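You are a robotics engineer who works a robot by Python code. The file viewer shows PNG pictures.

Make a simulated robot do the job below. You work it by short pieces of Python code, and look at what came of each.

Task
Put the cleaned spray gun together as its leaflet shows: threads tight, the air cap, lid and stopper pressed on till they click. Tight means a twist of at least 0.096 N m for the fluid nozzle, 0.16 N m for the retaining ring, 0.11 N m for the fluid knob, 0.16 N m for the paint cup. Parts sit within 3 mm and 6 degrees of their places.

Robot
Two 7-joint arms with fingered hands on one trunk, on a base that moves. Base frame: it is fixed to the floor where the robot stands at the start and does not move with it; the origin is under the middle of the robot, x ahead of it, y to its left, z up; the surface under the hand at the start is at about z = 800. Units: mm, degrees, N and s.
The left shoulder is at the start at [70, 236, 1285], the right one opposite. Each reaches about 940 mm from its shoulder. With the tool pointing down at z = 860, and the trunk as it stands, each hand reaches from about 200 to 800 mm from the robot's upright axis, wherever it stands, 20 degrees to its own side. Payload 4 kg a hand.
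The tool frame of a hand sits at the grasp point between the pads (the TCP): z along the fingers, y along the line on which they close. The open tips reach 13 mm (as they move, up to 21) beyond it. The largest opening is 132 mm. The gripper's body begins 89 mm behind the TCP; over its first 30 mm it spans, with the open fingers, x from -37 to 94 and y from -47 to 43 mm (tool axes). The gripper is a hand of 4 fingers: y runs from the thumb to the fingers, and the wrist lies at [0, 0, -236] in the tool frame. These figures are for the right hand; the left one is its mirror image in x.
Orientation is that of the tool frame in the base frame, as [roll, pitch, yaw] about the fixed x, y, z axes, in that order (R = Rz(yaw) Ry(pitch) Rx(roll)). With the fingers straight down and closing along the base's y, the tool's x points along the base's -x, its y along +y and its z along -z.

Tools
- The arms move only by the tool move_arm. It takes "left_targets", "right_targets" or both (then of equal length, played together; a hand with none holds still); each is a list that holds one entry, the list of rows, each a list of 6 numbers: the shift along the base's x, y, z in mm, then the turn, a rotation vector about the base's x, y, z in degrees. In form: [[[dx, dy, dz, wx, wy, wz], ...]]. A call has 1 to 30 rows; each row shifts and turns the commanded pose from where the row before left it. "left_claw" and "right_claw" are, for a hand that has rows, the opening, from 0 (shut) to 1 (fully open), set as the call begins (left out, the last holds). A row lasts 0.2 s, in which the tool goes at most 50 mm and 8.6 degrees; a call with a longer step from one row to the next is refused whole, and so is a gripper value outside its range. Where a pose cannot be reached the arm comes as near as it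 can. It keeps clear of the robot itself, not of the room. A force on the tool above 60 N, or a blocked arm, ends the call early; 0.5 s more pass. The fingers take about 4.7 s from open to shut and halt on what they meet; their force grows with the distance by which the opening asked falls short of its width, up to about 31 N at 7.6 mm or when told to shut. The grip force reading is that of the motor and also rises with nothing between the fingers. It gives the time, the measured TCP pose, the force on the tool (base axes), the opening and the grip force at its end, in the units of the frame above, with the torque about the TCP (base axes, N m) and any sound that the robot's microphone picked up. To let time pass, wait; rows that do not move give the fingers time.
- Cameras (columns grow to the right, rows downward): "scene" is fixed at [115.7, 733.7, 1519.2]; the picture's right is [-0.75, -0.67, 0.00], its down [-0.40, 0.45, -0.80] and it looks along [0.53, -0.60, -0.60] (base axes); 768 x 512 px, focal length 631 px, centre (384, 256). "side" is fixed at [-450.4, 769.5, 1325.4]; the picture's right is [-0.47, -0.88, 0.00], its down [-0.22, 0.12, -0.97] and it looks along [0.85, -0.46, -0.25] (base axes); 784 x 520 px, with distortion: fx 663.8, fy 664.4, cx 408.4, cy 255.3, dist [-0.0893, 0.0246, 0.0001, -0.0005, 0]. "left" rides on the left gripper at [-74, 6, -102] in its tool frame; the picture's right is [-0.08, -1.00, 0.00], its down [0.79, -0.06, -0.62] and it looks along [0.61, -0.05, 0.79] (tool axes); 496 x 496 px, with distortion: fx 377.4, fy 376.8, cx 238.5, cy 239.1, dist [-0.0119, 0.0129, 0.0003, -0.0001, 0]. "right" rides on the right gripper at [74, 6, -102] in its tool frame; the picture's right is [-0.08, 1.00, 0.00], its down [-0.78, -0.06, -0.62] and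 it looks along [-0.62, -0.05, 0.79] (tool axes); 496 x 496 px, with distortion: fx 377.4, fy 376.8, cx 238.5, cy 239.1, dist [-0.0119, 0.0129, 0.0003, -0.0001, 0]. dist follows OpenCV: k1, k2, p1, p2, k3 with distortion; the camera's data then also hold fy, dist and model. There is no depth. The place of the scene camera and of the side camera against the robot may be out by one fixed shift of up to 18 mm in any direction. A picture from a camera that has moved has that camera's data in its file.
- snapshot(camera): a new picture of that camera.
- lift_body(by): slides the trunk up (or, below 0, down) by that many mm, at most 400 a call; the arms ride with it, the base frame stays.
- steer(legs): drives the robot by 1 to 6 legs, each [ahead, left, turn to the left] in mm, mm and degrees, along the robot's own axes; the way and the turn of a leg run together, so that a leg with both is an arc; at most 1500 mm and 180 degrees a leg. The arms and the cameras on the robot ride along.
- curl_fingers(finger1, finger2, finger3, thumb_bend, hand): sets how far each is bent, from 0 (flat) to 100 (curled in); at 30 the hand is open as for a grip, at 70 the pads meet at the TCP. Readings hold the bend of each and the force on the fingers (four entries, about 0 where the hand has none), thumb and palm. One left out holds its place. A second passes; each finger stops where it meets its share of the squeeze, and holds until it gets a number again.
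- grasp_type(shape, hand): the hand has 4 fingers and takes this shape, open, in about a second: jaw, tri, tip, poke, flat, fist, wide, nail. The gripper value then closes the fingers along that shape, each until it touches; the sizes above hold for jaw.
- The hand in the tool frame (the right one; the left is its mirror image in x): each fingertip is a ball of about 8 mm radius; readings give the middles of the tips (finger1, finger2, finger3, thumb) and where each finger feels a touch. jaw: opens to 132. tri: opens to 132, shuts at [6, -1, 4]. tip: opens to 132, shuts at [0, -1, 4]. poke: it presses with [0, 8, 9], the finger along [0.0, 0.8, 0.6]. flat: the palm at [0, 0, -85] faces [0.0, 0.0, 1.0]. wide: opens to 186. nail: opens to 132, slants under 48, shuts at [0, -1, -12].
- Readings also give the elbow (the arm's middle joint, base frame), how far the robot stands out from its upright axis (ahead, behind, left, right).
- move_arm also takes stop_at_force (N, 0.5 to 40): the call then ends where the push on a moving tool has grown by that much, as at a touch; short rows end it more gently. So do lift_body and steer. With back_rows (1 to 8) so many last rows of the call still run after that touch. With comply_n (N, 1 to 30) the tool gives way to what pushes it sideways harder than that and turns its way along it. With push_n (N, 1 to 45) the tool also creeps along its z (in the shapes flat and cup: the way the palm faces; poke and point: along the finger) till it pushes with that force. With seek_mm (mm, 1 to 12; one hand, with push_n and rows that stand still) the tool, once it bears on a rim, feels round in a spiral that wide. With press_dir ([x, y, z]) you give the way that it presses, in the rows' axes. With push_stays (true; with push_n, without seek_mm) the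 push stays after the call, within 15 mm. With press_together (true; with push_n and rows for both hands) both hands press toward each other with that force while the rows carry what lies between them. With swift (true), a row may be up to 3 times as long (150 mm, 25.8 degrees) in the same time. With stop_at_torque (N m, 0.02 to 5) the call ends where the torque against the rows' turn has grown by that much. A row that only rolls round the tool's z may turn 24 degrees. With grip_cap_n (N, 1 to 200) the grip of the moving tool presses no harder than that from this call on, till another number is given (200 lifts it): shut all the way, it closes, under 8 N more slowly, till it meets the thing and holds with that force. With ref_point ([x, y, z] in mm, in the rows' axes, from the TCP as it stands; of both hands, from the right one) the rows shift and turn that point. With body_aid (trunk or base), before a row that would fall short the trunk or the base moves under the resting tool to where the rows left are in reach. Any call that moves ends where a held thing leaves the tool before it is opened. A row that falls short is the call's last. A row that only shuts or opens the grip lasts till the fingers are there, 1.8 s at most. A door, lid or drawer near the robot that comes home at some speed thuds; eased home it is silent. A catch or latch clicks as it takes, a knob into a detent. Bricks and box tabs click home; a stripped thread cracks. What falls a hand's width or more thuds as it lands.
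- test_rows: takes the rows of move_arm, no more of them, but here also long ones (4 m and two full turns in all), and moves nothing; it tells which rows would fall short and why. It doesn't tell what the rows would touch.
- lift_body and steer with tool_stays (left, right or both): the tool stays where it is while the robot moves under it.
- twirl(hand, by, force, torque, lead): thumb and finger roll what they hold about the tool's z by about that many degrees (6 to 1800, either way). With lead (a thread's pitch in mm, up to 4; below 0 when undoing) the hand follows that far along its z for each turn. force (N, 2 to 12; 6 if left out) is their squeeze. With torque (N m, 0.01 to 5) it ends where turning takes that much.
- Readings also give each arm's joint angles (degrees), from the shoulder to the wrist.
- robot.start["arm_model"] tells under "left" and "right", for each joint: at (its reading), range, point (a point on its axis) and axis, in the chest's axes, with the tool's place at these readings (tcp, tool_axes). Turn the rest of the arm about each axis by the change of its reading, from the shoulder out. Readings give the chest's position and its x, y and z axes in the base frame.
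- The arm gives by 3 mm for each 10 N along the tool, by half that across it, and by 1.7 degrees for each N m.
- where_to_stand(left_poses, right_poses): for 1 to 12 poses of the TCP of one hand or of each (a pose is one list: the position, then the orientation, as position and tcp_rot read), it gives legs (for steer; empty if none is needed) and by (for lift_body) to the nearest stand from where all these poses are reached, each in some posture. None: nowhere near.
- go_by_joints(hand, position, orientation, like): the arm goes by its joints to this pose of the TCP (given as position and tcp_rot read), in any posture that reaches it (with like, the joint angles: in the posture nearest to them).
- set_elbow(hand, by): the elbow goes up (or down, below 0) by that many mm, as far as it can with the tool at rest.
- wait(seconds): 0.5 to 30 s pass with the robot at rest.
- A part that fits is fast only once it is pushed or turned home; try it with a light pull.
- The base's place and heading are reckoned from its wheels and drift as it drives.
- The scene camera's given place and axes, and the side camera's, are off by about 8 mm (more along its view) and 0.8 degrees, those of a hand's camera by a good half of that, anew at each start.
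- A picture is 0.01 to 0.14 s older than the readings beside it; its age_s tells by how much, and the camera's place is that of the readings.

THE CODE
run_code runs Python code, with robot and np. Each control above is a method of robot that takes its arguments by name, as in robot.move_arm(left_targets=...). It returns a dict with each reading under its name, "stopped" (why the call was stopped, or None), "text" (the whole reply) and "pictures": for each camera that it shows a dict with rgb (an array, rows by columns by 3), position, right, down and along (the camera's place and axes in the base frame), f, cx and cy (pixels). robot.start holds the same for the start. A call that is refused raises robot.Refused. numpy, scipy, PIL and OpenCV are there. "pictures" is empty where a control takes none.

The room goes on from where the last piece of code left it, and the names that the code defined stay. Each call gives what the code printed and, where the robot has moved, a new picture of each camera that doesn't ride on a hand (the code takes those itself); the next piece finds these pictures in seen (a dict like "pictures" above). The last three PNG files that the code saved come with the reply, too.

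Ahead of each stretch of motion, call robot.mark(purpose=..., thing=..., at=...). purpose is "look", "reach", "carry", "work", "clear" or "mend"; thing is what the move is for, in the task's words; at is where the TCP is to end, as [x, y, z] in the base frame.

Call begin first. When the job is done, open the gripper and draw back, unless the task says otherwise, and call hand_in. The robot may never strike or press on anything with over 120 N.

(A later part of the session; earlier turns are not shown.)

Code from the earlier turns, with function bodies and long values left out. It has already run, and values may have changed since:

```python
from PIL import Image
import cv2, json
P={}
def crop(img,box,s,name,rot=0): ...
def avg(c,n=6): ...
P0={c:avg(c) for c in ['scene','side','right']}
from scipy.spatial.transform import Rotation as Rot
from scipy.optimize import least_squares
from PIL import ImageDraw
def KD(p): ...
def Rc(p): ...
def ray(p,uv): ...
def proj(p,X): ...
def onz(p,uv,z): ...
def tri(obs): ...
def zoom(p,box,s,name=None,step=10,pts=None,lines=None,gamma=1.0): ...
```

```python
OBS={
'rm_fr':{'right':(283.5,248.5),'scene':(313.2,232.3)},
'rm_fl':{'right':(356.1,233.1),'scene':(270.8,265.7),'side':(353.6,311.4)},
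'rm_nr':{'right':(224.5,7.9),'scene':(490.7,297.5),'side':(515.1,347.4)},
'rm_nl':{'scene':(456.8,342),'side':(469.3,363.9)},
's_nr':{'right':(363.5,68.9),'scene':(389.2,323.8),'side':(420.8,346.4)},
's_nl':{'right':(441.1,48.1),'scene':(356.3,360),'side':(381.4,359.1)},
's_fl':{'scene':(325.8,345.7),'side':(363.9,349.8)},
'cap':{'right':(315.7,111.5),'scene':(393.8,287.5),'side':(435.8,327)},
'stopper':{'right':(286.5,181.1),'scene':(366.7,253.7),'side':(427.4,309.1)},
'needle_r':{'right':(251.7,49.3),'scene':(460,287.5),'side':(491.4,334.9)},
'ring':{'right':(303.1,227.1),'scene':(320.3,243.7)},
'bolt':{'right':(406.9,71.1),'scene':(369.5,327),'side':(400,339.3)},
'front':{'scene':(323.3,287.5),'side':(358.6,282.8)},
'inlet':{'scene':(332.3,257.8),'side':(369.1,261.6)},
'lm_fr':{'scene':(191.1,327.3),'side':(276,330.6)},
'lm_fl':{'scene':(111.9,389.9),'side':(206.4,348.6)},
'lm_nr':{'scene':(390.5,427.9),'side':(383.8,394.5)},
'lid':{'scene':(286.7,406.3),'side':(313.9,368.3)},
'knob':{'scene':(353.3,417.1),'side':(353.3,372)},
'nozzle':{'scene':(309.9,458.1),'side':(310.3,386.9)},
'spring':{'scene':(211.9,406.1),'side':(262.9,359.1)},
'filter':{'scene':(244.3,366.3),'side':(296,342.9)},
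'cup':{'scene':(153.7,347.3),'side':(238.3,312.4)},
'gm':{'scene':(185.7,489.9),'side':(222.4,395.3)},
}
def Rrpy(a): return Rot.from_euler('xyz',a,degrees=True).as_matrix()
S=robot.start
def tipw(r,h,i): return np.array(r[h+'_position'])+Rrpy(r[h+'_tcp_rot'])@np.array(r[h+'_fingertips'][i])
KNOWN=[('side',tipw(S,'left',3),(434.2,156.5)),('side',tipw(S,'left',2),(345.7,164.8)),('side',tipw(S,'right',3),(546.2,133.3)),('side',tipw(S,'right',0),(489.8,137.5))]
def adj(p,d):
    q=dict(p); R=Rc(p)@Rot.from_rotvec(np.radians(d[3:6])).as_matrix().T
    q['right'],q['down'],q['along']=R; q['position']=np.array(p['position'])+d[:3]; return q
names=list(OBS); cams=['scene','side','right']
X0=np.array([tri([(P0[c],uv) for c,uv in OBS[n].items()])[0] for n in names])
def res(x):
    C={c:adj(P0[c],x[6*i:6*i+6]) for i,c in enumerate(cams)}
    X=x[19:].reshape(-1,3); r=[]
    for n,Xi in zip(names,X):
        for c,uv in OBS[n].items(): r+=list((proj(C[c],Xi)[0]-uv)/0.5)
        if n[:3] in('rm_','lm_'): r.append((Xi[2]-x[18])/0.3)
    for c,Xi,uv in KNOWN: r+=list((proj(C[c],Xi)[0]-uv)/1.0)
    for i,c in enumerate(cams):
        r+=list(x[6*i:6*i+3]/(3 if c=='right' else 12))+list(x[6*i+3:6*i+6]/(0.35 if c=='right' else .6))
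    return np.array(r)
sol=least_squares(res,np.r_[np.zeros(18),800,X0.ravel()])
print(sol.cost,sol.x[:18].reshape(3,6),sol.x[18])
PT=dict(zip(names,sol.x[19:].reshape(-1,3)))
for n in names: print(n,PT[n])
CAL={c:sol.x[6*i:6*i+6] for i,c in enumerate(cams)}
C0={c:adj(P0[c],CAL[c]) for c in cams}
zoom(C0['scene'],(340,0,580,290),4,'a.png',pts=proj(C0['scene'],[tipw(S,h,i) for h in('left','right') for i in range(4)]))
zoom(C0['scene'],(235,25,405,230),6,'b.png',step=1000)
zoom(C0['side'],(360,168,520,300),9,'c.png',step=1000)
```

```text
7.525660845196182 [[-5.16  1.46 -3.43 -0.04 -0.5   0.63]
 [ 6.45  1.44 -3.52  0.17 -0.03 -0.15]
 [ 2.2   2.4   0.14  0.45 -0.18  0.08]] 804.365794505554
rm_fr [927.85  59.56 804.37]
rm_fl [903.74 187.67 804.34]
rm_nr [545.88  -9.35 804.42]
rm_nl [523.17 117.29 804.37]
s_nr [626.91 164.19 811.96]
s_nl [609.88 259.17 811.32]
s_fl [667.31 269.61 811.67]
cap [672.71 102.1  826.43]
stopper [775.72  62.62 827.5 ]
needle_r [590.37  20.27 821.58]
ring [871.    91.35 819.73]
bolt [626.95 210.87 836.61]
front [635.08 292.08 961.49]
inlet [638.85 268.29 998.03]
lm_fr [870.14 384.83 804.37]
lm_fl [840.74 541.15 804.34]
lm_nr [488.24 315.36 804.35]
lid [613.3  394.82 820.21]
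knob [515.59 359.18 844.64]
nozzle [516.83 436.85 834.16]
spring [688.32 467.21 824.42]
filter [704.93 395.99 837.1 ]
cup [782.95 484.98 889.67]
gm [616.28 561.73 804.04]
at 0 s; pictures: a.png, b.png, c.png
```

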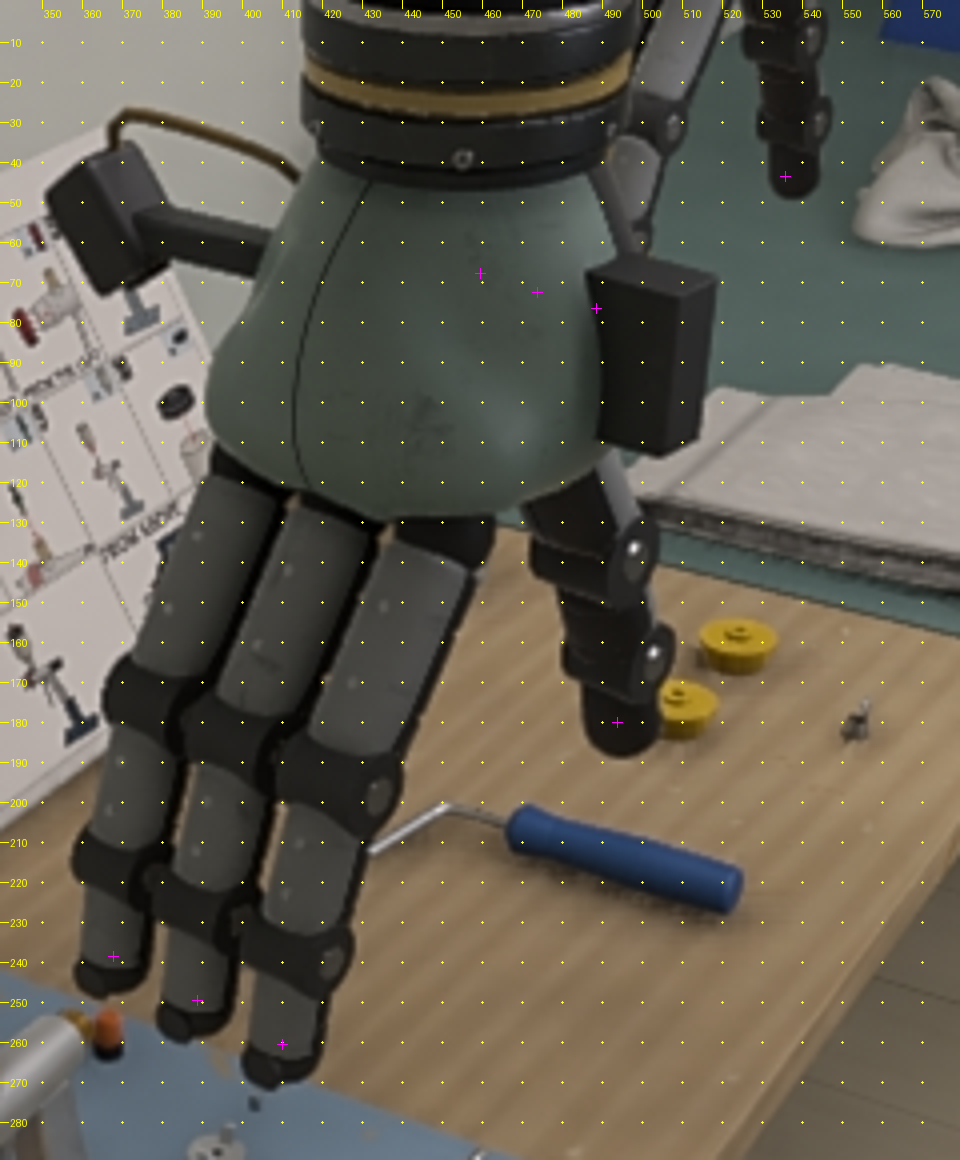

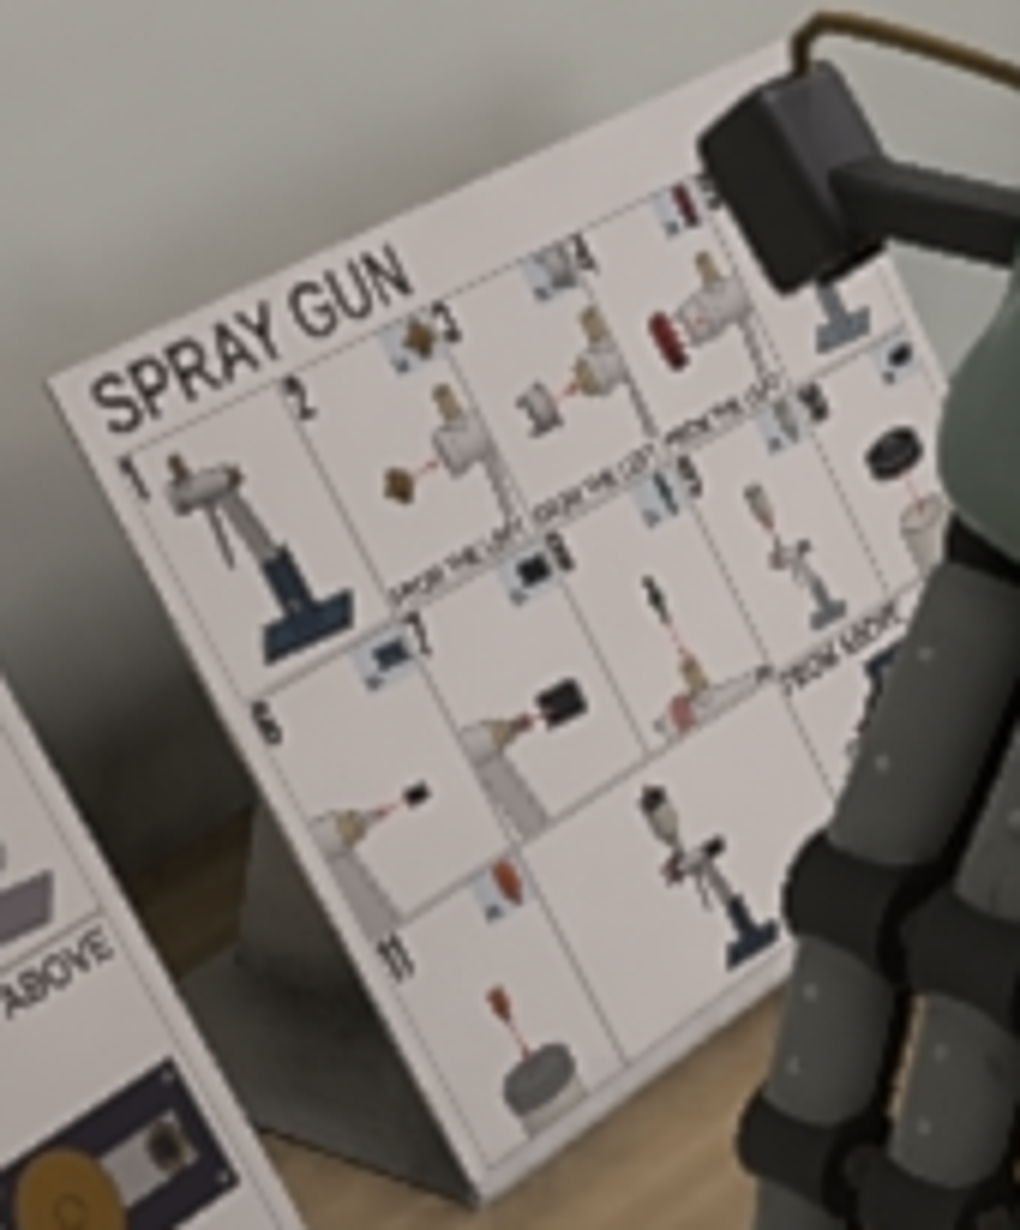

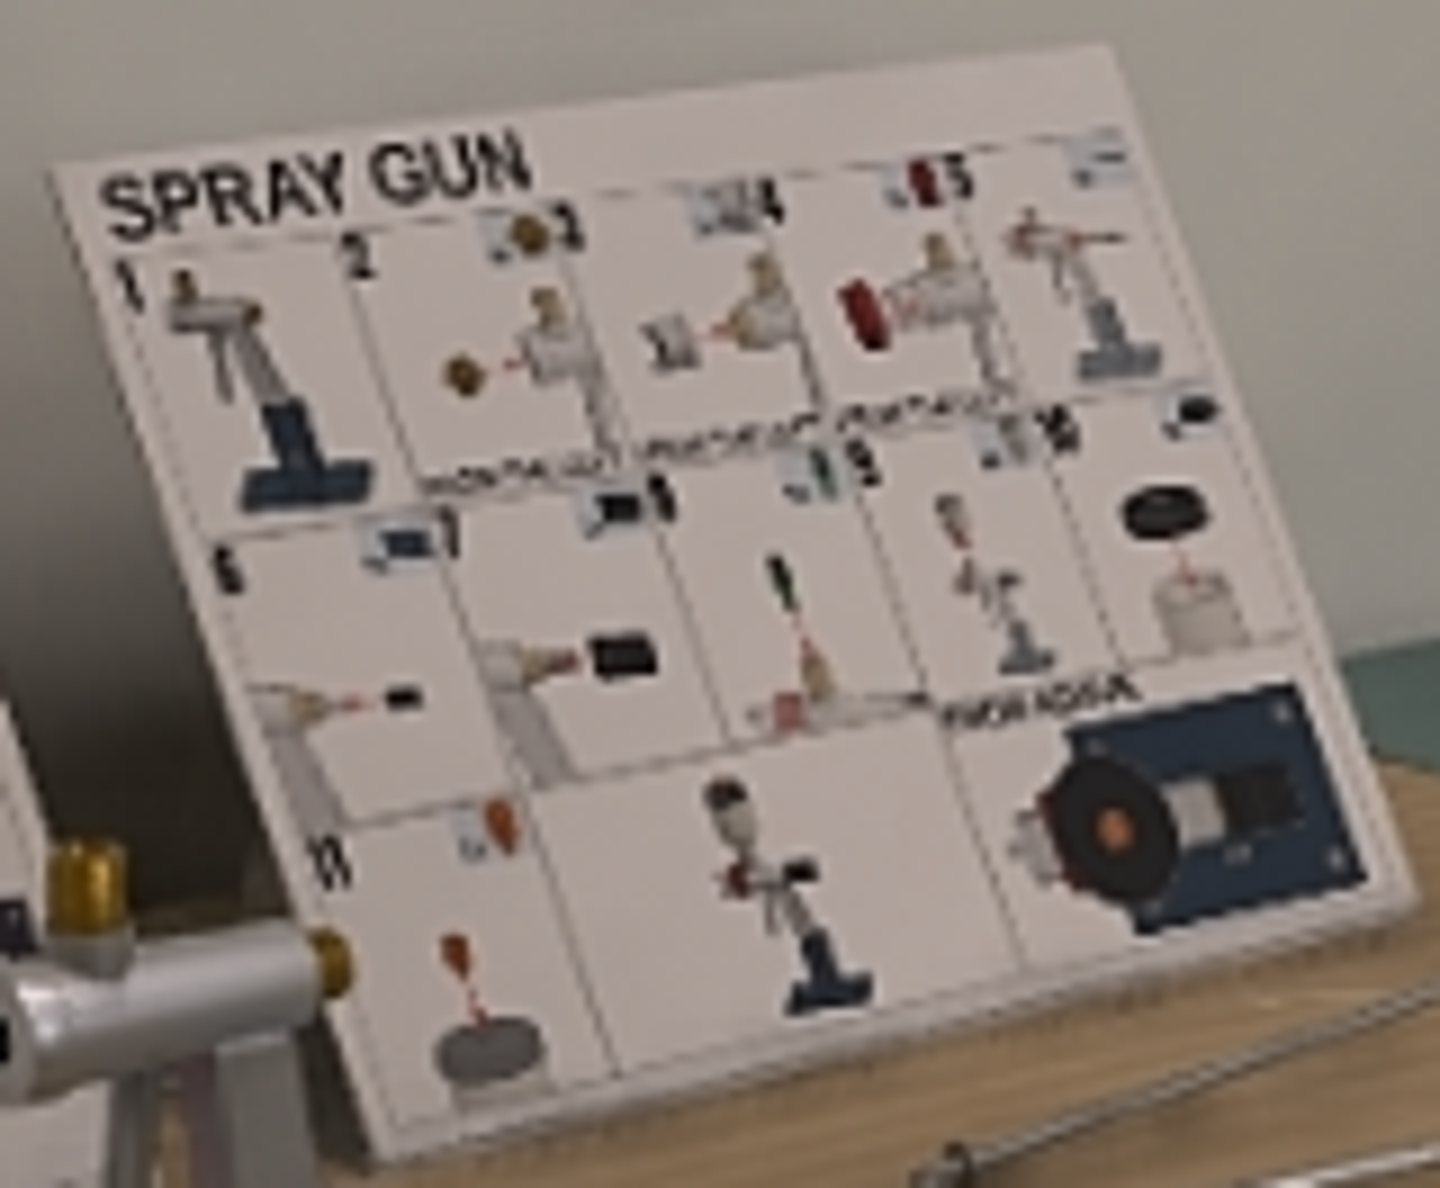

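```python
AM=S['arm_model']
def fk(h,q,full=False):
    m=AM[h]; R=np.eye(3); t=np.zeros(3); pts=[];axs=[]
    for i in range(7):
        a=np.array(m['axis'][i]); a=a/np.linalg.norm(a); p=np.array(m['point'][i])
        pts.append(R@p+t); axs.append(R@a)
        Ri=cv2.Rodrigues(a*np.radians(q[i]-m['at'][i]))[0]
        t=t+R@(p-Ri@p); R=R@Ri
    P_=R@np.array(m['tcp'])+t; Rt=R@np.array(m['tool_axes']).T
    return (P_,Rt,np.array(pts),np.array(axs)) if full else (P_,Rt)
def ik(h,p,R,q0,it=80,center=0.15):
    rg=np.array(AM[h]['range']); mid=rg.mean(1); half=(rg[:,1]-rg[:,0])/2
    q=np.array(q0,float)
    for k in range(it):
        P_,Rt,pts,axs=fk(h,q,True)
        e=np.r_[(p-P_)/300,cv2.Rodrigues(R@Rt.T)[0].ravel()]
        J=np.r_[np.cross(axs,P_-pts).T/300,axs.T]
        Ji=J.T@np.linalg.inv(J@J.T+1e-3*np.eye(6))
        z=-(((q-mid)/half)**5)*center*(k<it-12)
        dq=Ji@e+(np.eye(7)-np.linalg.pinv(J)@J)@z
        dq*=min(1,0.3/(np.abs(dq).max()+1e-9))
        q=np.clip(q+np.degrees(dq),rg[:,0],rg[:,1])
    P_,Rt=fk(h,q)
    err=np.linalg.norm(p-P_)+np.degrees(np.linalg.norm(cv2.Rodrigues(R@Rt.T)[0]))*3
    return q,err,np.minimum(q-rg[:,0],rg[:,1]-q)
TH=np.radians(10.2); U=np.array([np.cos(TH),np.sin(TH),0]); V=np.array([-np.sin(TH),np.cos(TH),0]); Z=np.array([0,0,1.])
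T=np.array([U,V,Z])
for n in names: print(n,T@PT[n])
# table edge, panel
print('edge',T@onz(C0['scene'],(455,373),803),T@onz(C0['scene'],(607,166),803),T@onz(C0['side'],(681,296),803))
print('panel foot',T@onz(C0['side'],(697,353),0),T@onz(C0['side'],(400,505),0))
print('leaflet',[T@tri([(C0['scene'],a),(C0['side'],b)])[0] for a,b in [((243,88),(365,185)),((213,97),(342,188)),((115,367),(214,339))]])
print('base',[onz(P['left'],uv,120) for uv in [(322,42),(392,50),(431,105),(257,88)]])
import time
```

```text
rm_fr [ 923.73 -105.69  804.37]
rm_fl [922.69  24.66 804.34]
rm_nr [ 535.6  -105.87  804.42]
rm_nl [535.67  22.79 804.37]
s_nr [646.08  50.57 811.96]
s_nl [646.13 147.08 811.32]
s_fl [704.5  147.18 811.67]
cap [680.15 -18.64 826.43]
stopper [774.54 -75.74 827.5 ]
needle_r [584.63 -84.6  821.58]
ring [873.41 -64.34 819.73]
bolt [654.39  96.51 836.61]
front [676.76 175.01 961.49]
inlet [676.26 150.92 998.03]
lm_fr [924.53 224.66 804.37]
lm_fl [923.29 383.71 804.34]
lm_nr [536.37 223.91 804.35]
lid [673.52 279.97 820.21]
knob [571.05 262.2  844.64]
nozzle [586.02 338.43 834.16]
spring [760.17 337.93 824.42]
filter [763.91 264.9  837.1 ]
cup [856.46 338.67 889.67]
gm [706.01 443.72 804.04]
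edge [507.96  83.37 803.  ] [ 504.73 -694.24  803.  ] [ 496.08 -678.84  803.  ]
panel foot [ 1187.25 -2225.53     0.  ] [1165.95 -295.99    0.  ]
leaflet [array([1079.85, -124.07, 1067.51]), array([1108.33,  -72.68, 1061.56]), array([955.04, 352.8 , 807.2 ])]
base [array([263.93,  99.12, 120.  ]), array([ 258.85, -108.94,  120.  ]), array([ 112.25, -284.77,  120.  ]), array([121.73, 272.11, 120.  ])]
at 0 s; pictures: none, as the robot has not moved
```

```python
def W(u,v,z): return T.T@np.array([u,v,z],float)
def Rzy(z,y):
    z=np.array(z,float); z/=np.linalg.norm(z); y=np.array(y,float); y=y-z*(y@z); y/=np.linalg.norm(y)
    return np.array([np.cross(y,z),y,z]).T
def rpy(R): return Rot.from_matrix(R).as_euler('xyz',degrees=True)
def Rax(a,deg): 
    a=np.array(a,float); return Rot.from_rotvec(a/np.linalg.norm(a)*np.radians(deg)).as_matrix()
RD=Rzy(-Z,V)
LP={'noz':(W(586,338,822),RD),'front':(W(676,190,961),Rzy(-V,U)),'front2':(W(676,270,961),Rzy(-V,U)),'cap':(W(680,-19,818),RD),'ring':(W(873,-64,815),RD),'cup':(W(856,339,875),RD),'top':(W(676,151,1110),RD)}
RP={'needle':(W(585,-70,822),RD),'rear':(W(676,55,961),Rzy(V,U)),'rear2':(W(676,-40,961),Rzy(V,U)),'spring':(W(760,338,820),RD),'knob':(W(571,262,835),RD),'stop':(W(775,-76,825),RD),'top':(W(676,151,1120),RD)}
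pl=lambda D:[list(map(float,np.r_[p,rpy(R)])) for p,R in D.values()]
import warnings; warnings.filterwarnings('ignore')
for kw in [dict(left_poses=pl(LP),right_poses=pl(RP)),dict(left_poses=pl(LP)),dict(right_poses=pl(RP))]:
    try: print(robot.where_to_stand(**kw)['text'])
    except Exception as e: print(e)
def tochest(st,p,R):
    u0,v0,hd,zc=st; Rb=Rax(Z,10.2+hd); return Rb.T@(p-W(u0,v0,zc)),Rb.T@R
rng=np.random.default_rng(0)
def sols(h,p,R,n=8):
    rg=np.array(AM[h]['range']); out=[]
    for k in range(n):
        q0=AM[h]['at'] if k==0 else rg.mean(1)+rng.uniform(-.4,.4,7)*(rg[:,1]-rg[:,0])
        q,e,m=ik(h,p,R,q0,60)
        if e<1: out.append((m[:6].min(),q))
    return sorted(out,key=lambda a:-a[0])
for st in [(290,85,0,1250)]:
    for h,D in(('left',LP),('right',RP)):
        for n,(p,R) in D.items():
            pc,Rc_=tochest(st,p,R); w=pc-236*Rc_[:,2]
            s=sols(h,pc,Rc_)
            print(st,h,n,'wd',round(np.linalg.norm(w-AM[h]['point'][1])),[(round(a),q.round()) for a,q in s[:1]],len(s))
```

```text
legs: None
by: None
legs: [[300.0, 0.0, 0.0]]
by: 0.0
legs: [[300.0, 300.0, 0.0]]
by: 0.0
(290, 85, 0, 1250) left noz wd 301 [(5, array([  81.,   61., -110.,  139.,  -74.,  -23., -104.]))] 2
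(290, 85, 0, 1250) left front wd 445 [(32, array([  1.,  52., -18., 110., -52.,  43., 117.]))] 1
(290, 85, 0, 1250) left front2 wd 471 [(37, array([ 41.,  78., -82., 107.,  -3.,  61., 136.]))] 2
(290, 85, 0, 1250) left cap wd 507 [] 0
(290, 85, 0, 1250) left ring wd 673 [] 0
(290, 85, 0, 1250) left cup wd 519 [(15, array([  99.,   37., -117.,   89.,  -69.,    8., -129.]))] 2
(290, 85, 0, 1250) left top wd 373 [] 0
(290, 85, 0, 1250) right needle wd 310 [(7, array([  89.,   34., -118.,  137.,  -71.,  -21.,   99.]))] 3
(290, 85, 0, 1250) right rear wd 432 [(31, array([  7.,  47., -29., 113., -45.,  33., 122.]))] 6
(290, 85, 0, 1250) right rear2 wd 448 [(32, array([ 30.,  72., -67., 112., -11.,  51., 133.]))] 3
(290, 85, 0, 1250) right spring wd 664 [] 0
(290, 85, 0, 1250) right knob wd 500 [(0, array([  89.,  -23., -108.,   93.,  -72.,   -2.,  116.]))] 3
(290, 85, 0, 1250) right stop wd 466 [(16, array([  91.,   32., -113.,  103.,  -68.,   -4.,   70.]))] 3
(290, 85, 0, 1250) right top wd 453 [(19, array([ 134.,    2., -104.,  106.,  -65.,   39.,  108.]))] 2
at 0 s; pictures: scene, side
```

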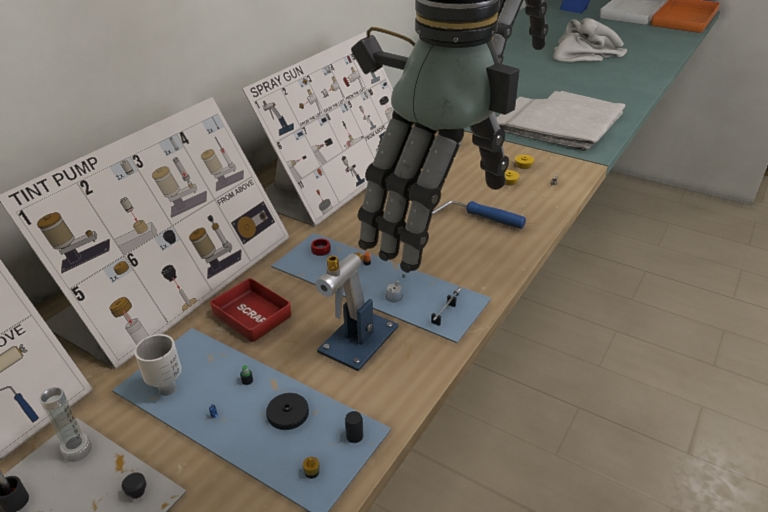

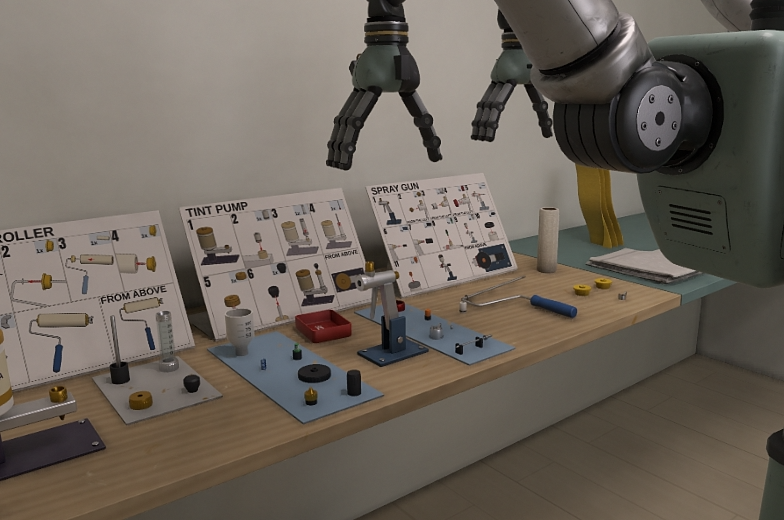

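```python
def rotb(a,th):
    Kx=np.array([[0,-a[2],a[1]],[a[2],0,-a[0]],[-a[1],a[0],0]])
    return np.eye(3)+np.sin(th)[:,None,None]*Kx+(1-np.cos(th))[:,None,None]*(Kx@Kx)
def fkb(h,Q):
    m=AM[h]; N=len(Q); R=np.tile(np.eye(3),(N,1,1)); t=np.zeros((N,3)); pts=[];axs=[]
    for i in range(7):
        a=np.array(m['axis'][i]); a=a/np.linalg.norm(a); p=np.array(m['point'][i])
        pts.append(R@p+t); axs.append(R@a)
        Ri=rotb(a,np.radians(Q[:,i]-m['at'][i]))
        t=t+np.einsum('nij,nj->ni',R,p-Ri@p); R=R@Ri
    return R@np.array(m['tcp'])+t,R@np.array(m['tool_axes']).T,np.stack(pts,1),np.stack(axs,1)
def ikb(h,Pt,Zt,n=10,it=90):
    # position and pointing direction only (roll free); gives best margin per target
    rg=np.array(AM[h]['range']); mid=rg.mean(1); half=(rg[:,1]-rg[:,0])/2
    M=len(Pt); Pt=np.repeat(Pt,n,0); Zt=np.repeat(Zt,n,0)
    Q=mid+rng.uniform(-.8,.8,(M*n,7))*half
    for k in range(it):
        P_,Rt,pts,axs=fkb(h,Q); z=Rt[:,:,2]
        e=np.c_[(Pt-P_)/300,Zt-z]
        J=np.concatenate([np.cross(axs,P_[:,None]-pts)/300,np.cross(axs,z[:,None])],2).transpose(0,2,1)[:,:,:6]
        Ji=J.transpose(0,2,1)@np.linalg.inv(J@J.transpose(0,2,1)+1e-3*np.eye(6))
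        g=(np.exp(-(Q-rg[:,0])/10)-np.exp(-(rg[:,1]-Q)/10))[:,:6]*0.4*(k<it-8)
        dq=np.einsum('nij,nj->ni',Ji,e-np.einsum('nij,nj->ni',J,g))+g
        dq*=np.minimum(1,.3/(np.abs(dq).max(1)+1e-9))[:,None]
        Q[:,:6]+=np.degrees(dq); Q=np.clip(Q,rg[:,0],rg[:,1])
    P_,Rt,pts,_=fkb(h,Q); err=np.linalg.norm(Pt-P_,axis=1)+170*np.linalg.norm(Zt-Rt[:,:,2],axis=1)
    mg=np.minimum(Q-rg[:,0],rg[:,1]-Q)[:,:6].min(1); mg=np.where(err<2,mg,-err).reshape(M,n)
    b=mg.argmax(1); return mg.max(1),Q.reshape(M,n,7)[np.arange(M),b]
def scan(h,D,sts):
    Pt=[];Zt=[]
    for st in sts:
        for n,(p,R) in D.items():
            a,b=tochest(st,p,R); Pt.append(a);Zt.append(b[:,2])
    m,Q=ikb(h,np.array(Pt),np.array(Zt),n=8,it=70); return m.reshape(len(sts),-1),Q.reshape(len(sts),-1,7)
import itertools
t0=time.time()
D1={k:LP[k] for k in['noz','front','front2','cap','ring']}
D1['capup']=(W(680,-19,1030),RD); D1['ringup']=(W(873,-64,900),RD)
sts=list(itertools.product([220,270,320],[-130,-70,-10],[-20,-10,0,10],[1285,1360]))
m,Q=scan('left',D1,sts)
for i in np.argsort(-m.min(1))[:14]: print(sts[i],m[i].round())
print(time.time()-t0)
sts2=list(itertools.product([170,220,270],[200,260,320],[-10,0,10],[1285,1360]))
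m2,Q2=scan('right',RP,sts2)
for i in np.argsort(-m2.min(1))[:14]: print(sts2[i],m2[i].round())
```

```text
(220, -10, -20, 1360) [25. 43. 29. 25. 26. 22. 22.]
(220, -70, -10, 1360) [33. 34. 21. 25. 22. 22. 22.]
(270, -70, 0, 1285) [18. 42. 28. 24. 19. 23. 21.]
(270, -130, 0, 1285) [27. 32. 18. 23. 22. 18. 22.]
(220, -70, -20, 1360) [30. 33. 19. 26. 26. 18. 23.]
(220, -10, -10, 1285) [19. 48. 36. 24. 18. 25. 19.]
(270, -70, -10, 1360) [27. 38. 24. 25. 25. 17. 23.]
(320, -130, 10, 1285) [20. 34. 20. 24. 19. 17. 20.]
(320, -70, 0, 1360) [25. 41. 27. 24. 22. 16. 23.]
(220, -10, -10, 1360) [24. 45. 31. 25. 16. 24. 18.]
(270, -70, 0, 1360) [31. 38. 24. 24. 16. 25. 20.]
(270, -10, -10, 1360) [22. 46. 34. 24. 16. 23. 22.]
(220, -70, -10, 1285) [24. 39. 25. 24. 16. 22. 20.]
(320, -10, -10, 1360) [17. 48. 37. 24. 24. 15. 23.]
1.0810542106628418
(220, 320, 0, 1285) [19. 39. 23. 22. 23. 22. 19.]
(220, 260, 10, 1360) [27. 44. 28. 23. 23. 28. 19.]
(220, 320, 0, 1360) [30. 34. 17. 20. 23. 27. 20.]
(170, 260, 10, 1285) [20. 45. 30. 22. 24. 22. 17.]
(170, 320, 0, 1285) [21. 35. 19. 16. 24. 22. 18.]
(270, 320, 0, 1285) [19. 42. 25. 23. 18. 22. 16.]
(220, 260, 10, 1285) [15. 48. 33. 23. 24. 21. 18.]
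(270, 260, 0, 1285) [15. 46. 36. 15. 23. 22. 19.]
(170, 260, 10, 1360) [30. 41. 25. 15. 24. 27. 19.]
(270, 320, 0, 1360) [29. 38. 21. 23. 22. 25. 14.]
(270, 200, 10, 1360) [19. 50. 42. 17. 21. 24. 14.]
(170, 320, 10, 1360) [32. 30. 13. 24. 24. 28. 15.]
(220, 200, 10, 1360) [25. 52. 39. 13. 23. 27. 22.]
(220, 260, 0, 1285) [20. 46. 33. 12. 24. 22. 22.]
at 0 s; pictures: none, as the robot has not moved
```

```python
LOG=[]
def show(r,h=None):
    global LAST
    LAST=r; LOG.append(r)
    for hh in ([h] if h else ['left','right']):
        print(f"t={r['t']} {hh} uvz={T@np.array(r[hh+'_position'])} rpy={r[hh+'_tcp_rot']} F(uvz)={T@np.array(r[hh+'_contact_force'])} M(uvz)={np.round(T@np.array(r[hh+'_ft_torque']),3).tolist()} w={r[hh+'_gripper_width']} gf={r[hh+'_finger_force']} q={r[hh+'_joint angles']}")
    ex={k:v for k,v in r.items() if k not in S}
    if r['stopped'] or ex: print('   stopped:',r['stopped'],ex)
VIEWS={}
def grab(tag,cs,n=4):
    for c in cs:
        ims=[]
        for i in range(n):
            r=robot.snapshot(camera=c); p=r['pictures'][c]; ims.append(p['rgb'].astype(float))
        p=dict(p); p['rgb']=np.clip(np.mean(ims,0)+.5,0,255).astype(np.uint8); p['cam']=c; p['rd']={k:v for k,v in LAST.items() if k!='pictures'}; p['stand']=STAND
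        VIEWS[tag+'_'+c]=p
for c in cams: VIEWS['0_'+c]=dict(P0[c],cam=c,rd=S,stand=0)
VIEWS['0_left']=dict(P['left'],cam='left',rd=S,stand=0)
robot.mark(purpose='reach',thing='fluid nozzle',at=[617,361,1220])
r=robot.steer(legs=[[256,-39,5.1]]); show(r); print(r['text'])
STAND=1
grab('1',['scene','side','left','right'])
crop(VIEWS['1_right']['rgb'],(0,0,496,496),3,'a.png',180)
crop(VIEWS['1_left']['rgb'],(0,0,496,496),2,'b.png')
```

```text
t=2.7 left uvz=[ 667.44  239.39 1220.  ] rpy=[-179.9, -0.1, -174.9] F(uvz)=[ 0.31  0.05 -1.  ] M(uvz)=[0.018, -0.013, -0.02] w=131.9 gf=0.1 q=[-0.6, 139.5, 18.5, 122.5, -68.5, 48.3, -128.9]
t=2.7 right uvz=[ 803.3  -122.49 1231.1 ] rpy=[-179.9, -0.1, -175.1] F(uvz)=[-0.25  0.86  0.2 ] M(uvz)=[0.03, -0.005, -0.05] w=131.7 gf=0.0 q=[133.7, -2.2, -117.9, 67.5, -83.8, 50.8, 61.2]
t: 2.7
left_position: [614.5, 353.8, 1220.0]
left_tcp_rot: [-179.9, -0.1, -174.9]
left_contact_force: [0.3, 0.1, -1.0]
left_ft_torque: [0.02, -0.01, -0.02]
left_gripper_width: 131.9
left_finger_force: 0.1
left_shape: jaw
left_bend: [30.0, 30.0, 30.0, 30.0]
left_finger forces: [0.0, 0.1, 0.0, 0.0, 0.0, 0.0]
left_fingertips: [[-23.4, 74.1, 5.1], [0.0, 73.7, 5.3], [23.2, 74.2, 4.7], [0.2, -75.6, 3.6]]
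left_joint angles: [-0.6, 139.5, 18.5, 122.5, -68.5, 48.3, -128.9]
left_elbow: [316.9, 433.2, 1556.3]
right_position: [812.3, 21.7, 1231.1]
right_tcp_rot: [-179.9, -0.1, -175.1]
right_contact_force: [-0.4, 0.8, 0.2]
right_ft_torque: [0.03, 0.0, -0.05]
right_gripper_width: 131.7
right_finger_force: 0.0
right_shape: jaw
right_bend: [30.0, 30.0, 30.0, 30.0]
right_finger forces: [0.0, 0.0, 0.1, 0.1, 0.0, 0.1]
right_fingertips: [[22.6, 73.3, 5.2], [0.0, 73.8, 5.6], [-22.6, 73.9, 4.7], [0.2, -74.7, 4.3]]
right_joint angles: [133.7, -2.2, -117.9, 67.5, -83.8, 50.8, 61.2]
right_elbow: [600.1, -194.5, 1514.1]
trunk travel left (down, up): [-765.0, 175.0]
robot x, y, heading: [251.4, -32.8, 5.3]
stands out: [615.0, 288.0, 539.0, 300.0]
chest position: [259.2, -26.7, 1285.2]
chest axes: [[0.9961, 0.0882, -0.0034], [-0.0882, 0.9961, -0.0014], [0.0033, 0.0017, 1.0]]
at 3 s; pictures: scene, side, a.png, b.png
```

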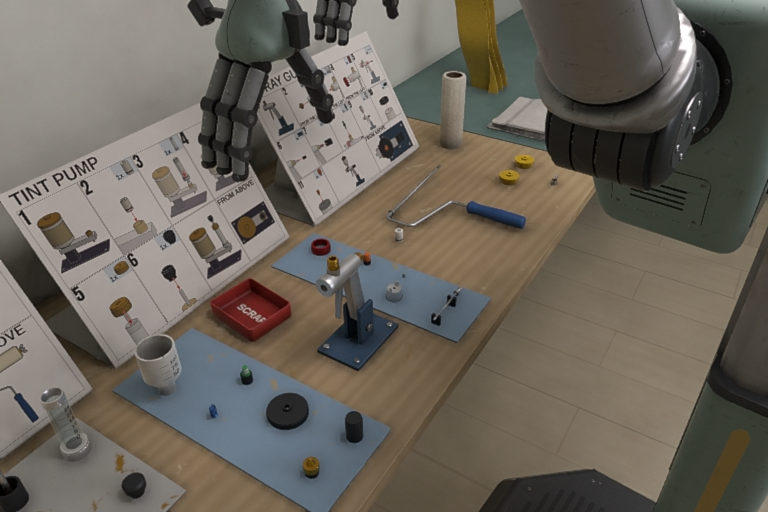

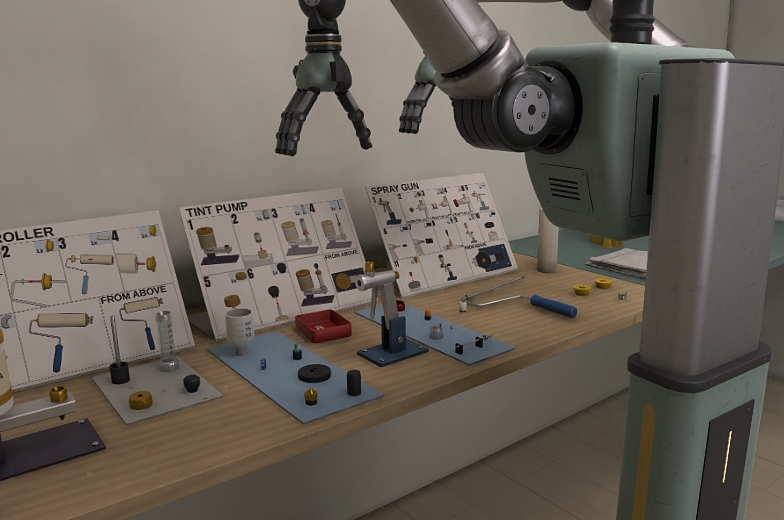

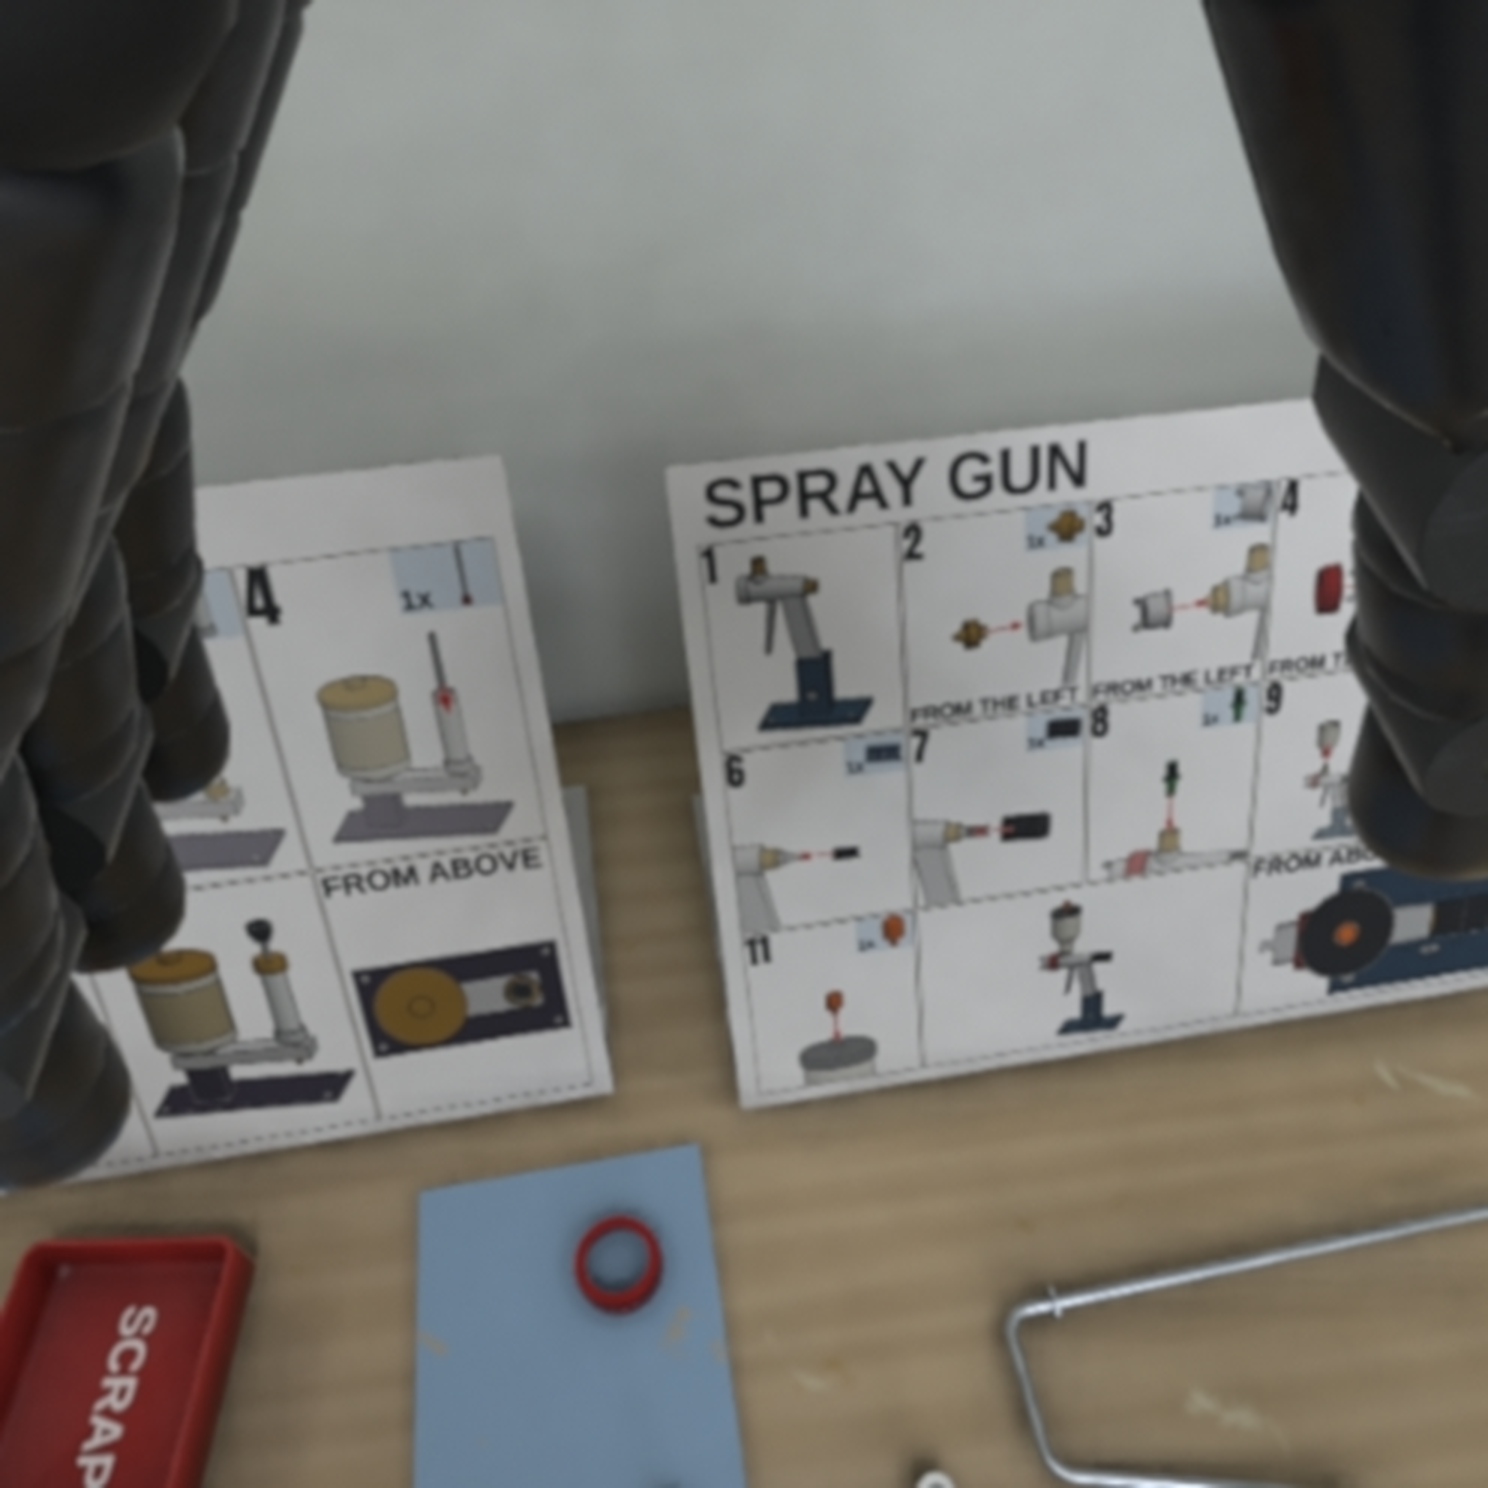

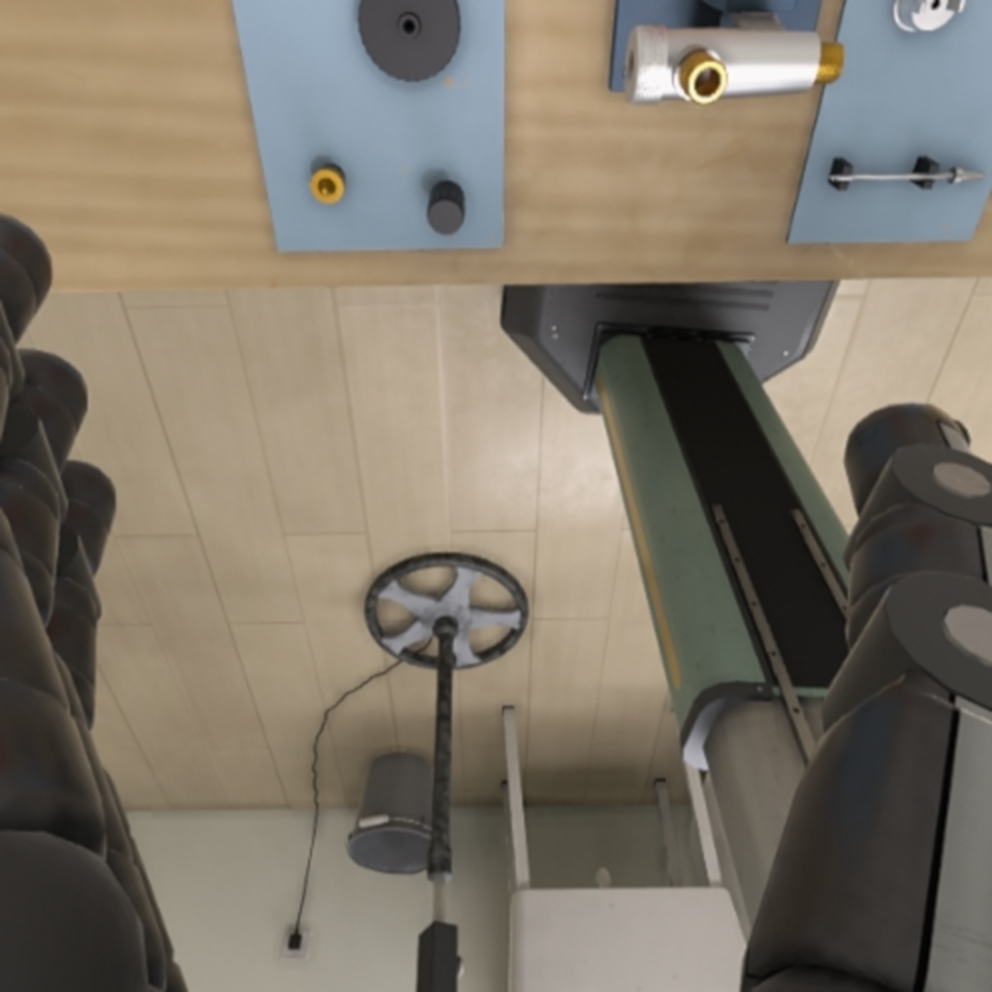

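```python
zoom(VIEWS['1_left'],(110,0,270,135),8,'a.png')
zoom(VIEWS['1_left'],(296,0,496,135),7,'b.png')
im=VIEWS['1_right']['rgb'].astype(float); im=np.clip(im+1.5*(im-cv2.GaussianBlur(im,(0,0),1.2)),0,255).astype(np.uint8)
crop(im,(0,125,270,345),5.5,'c.png',180)
```

```text
at 3 s; pictures: a.png, b.png, c.png
```

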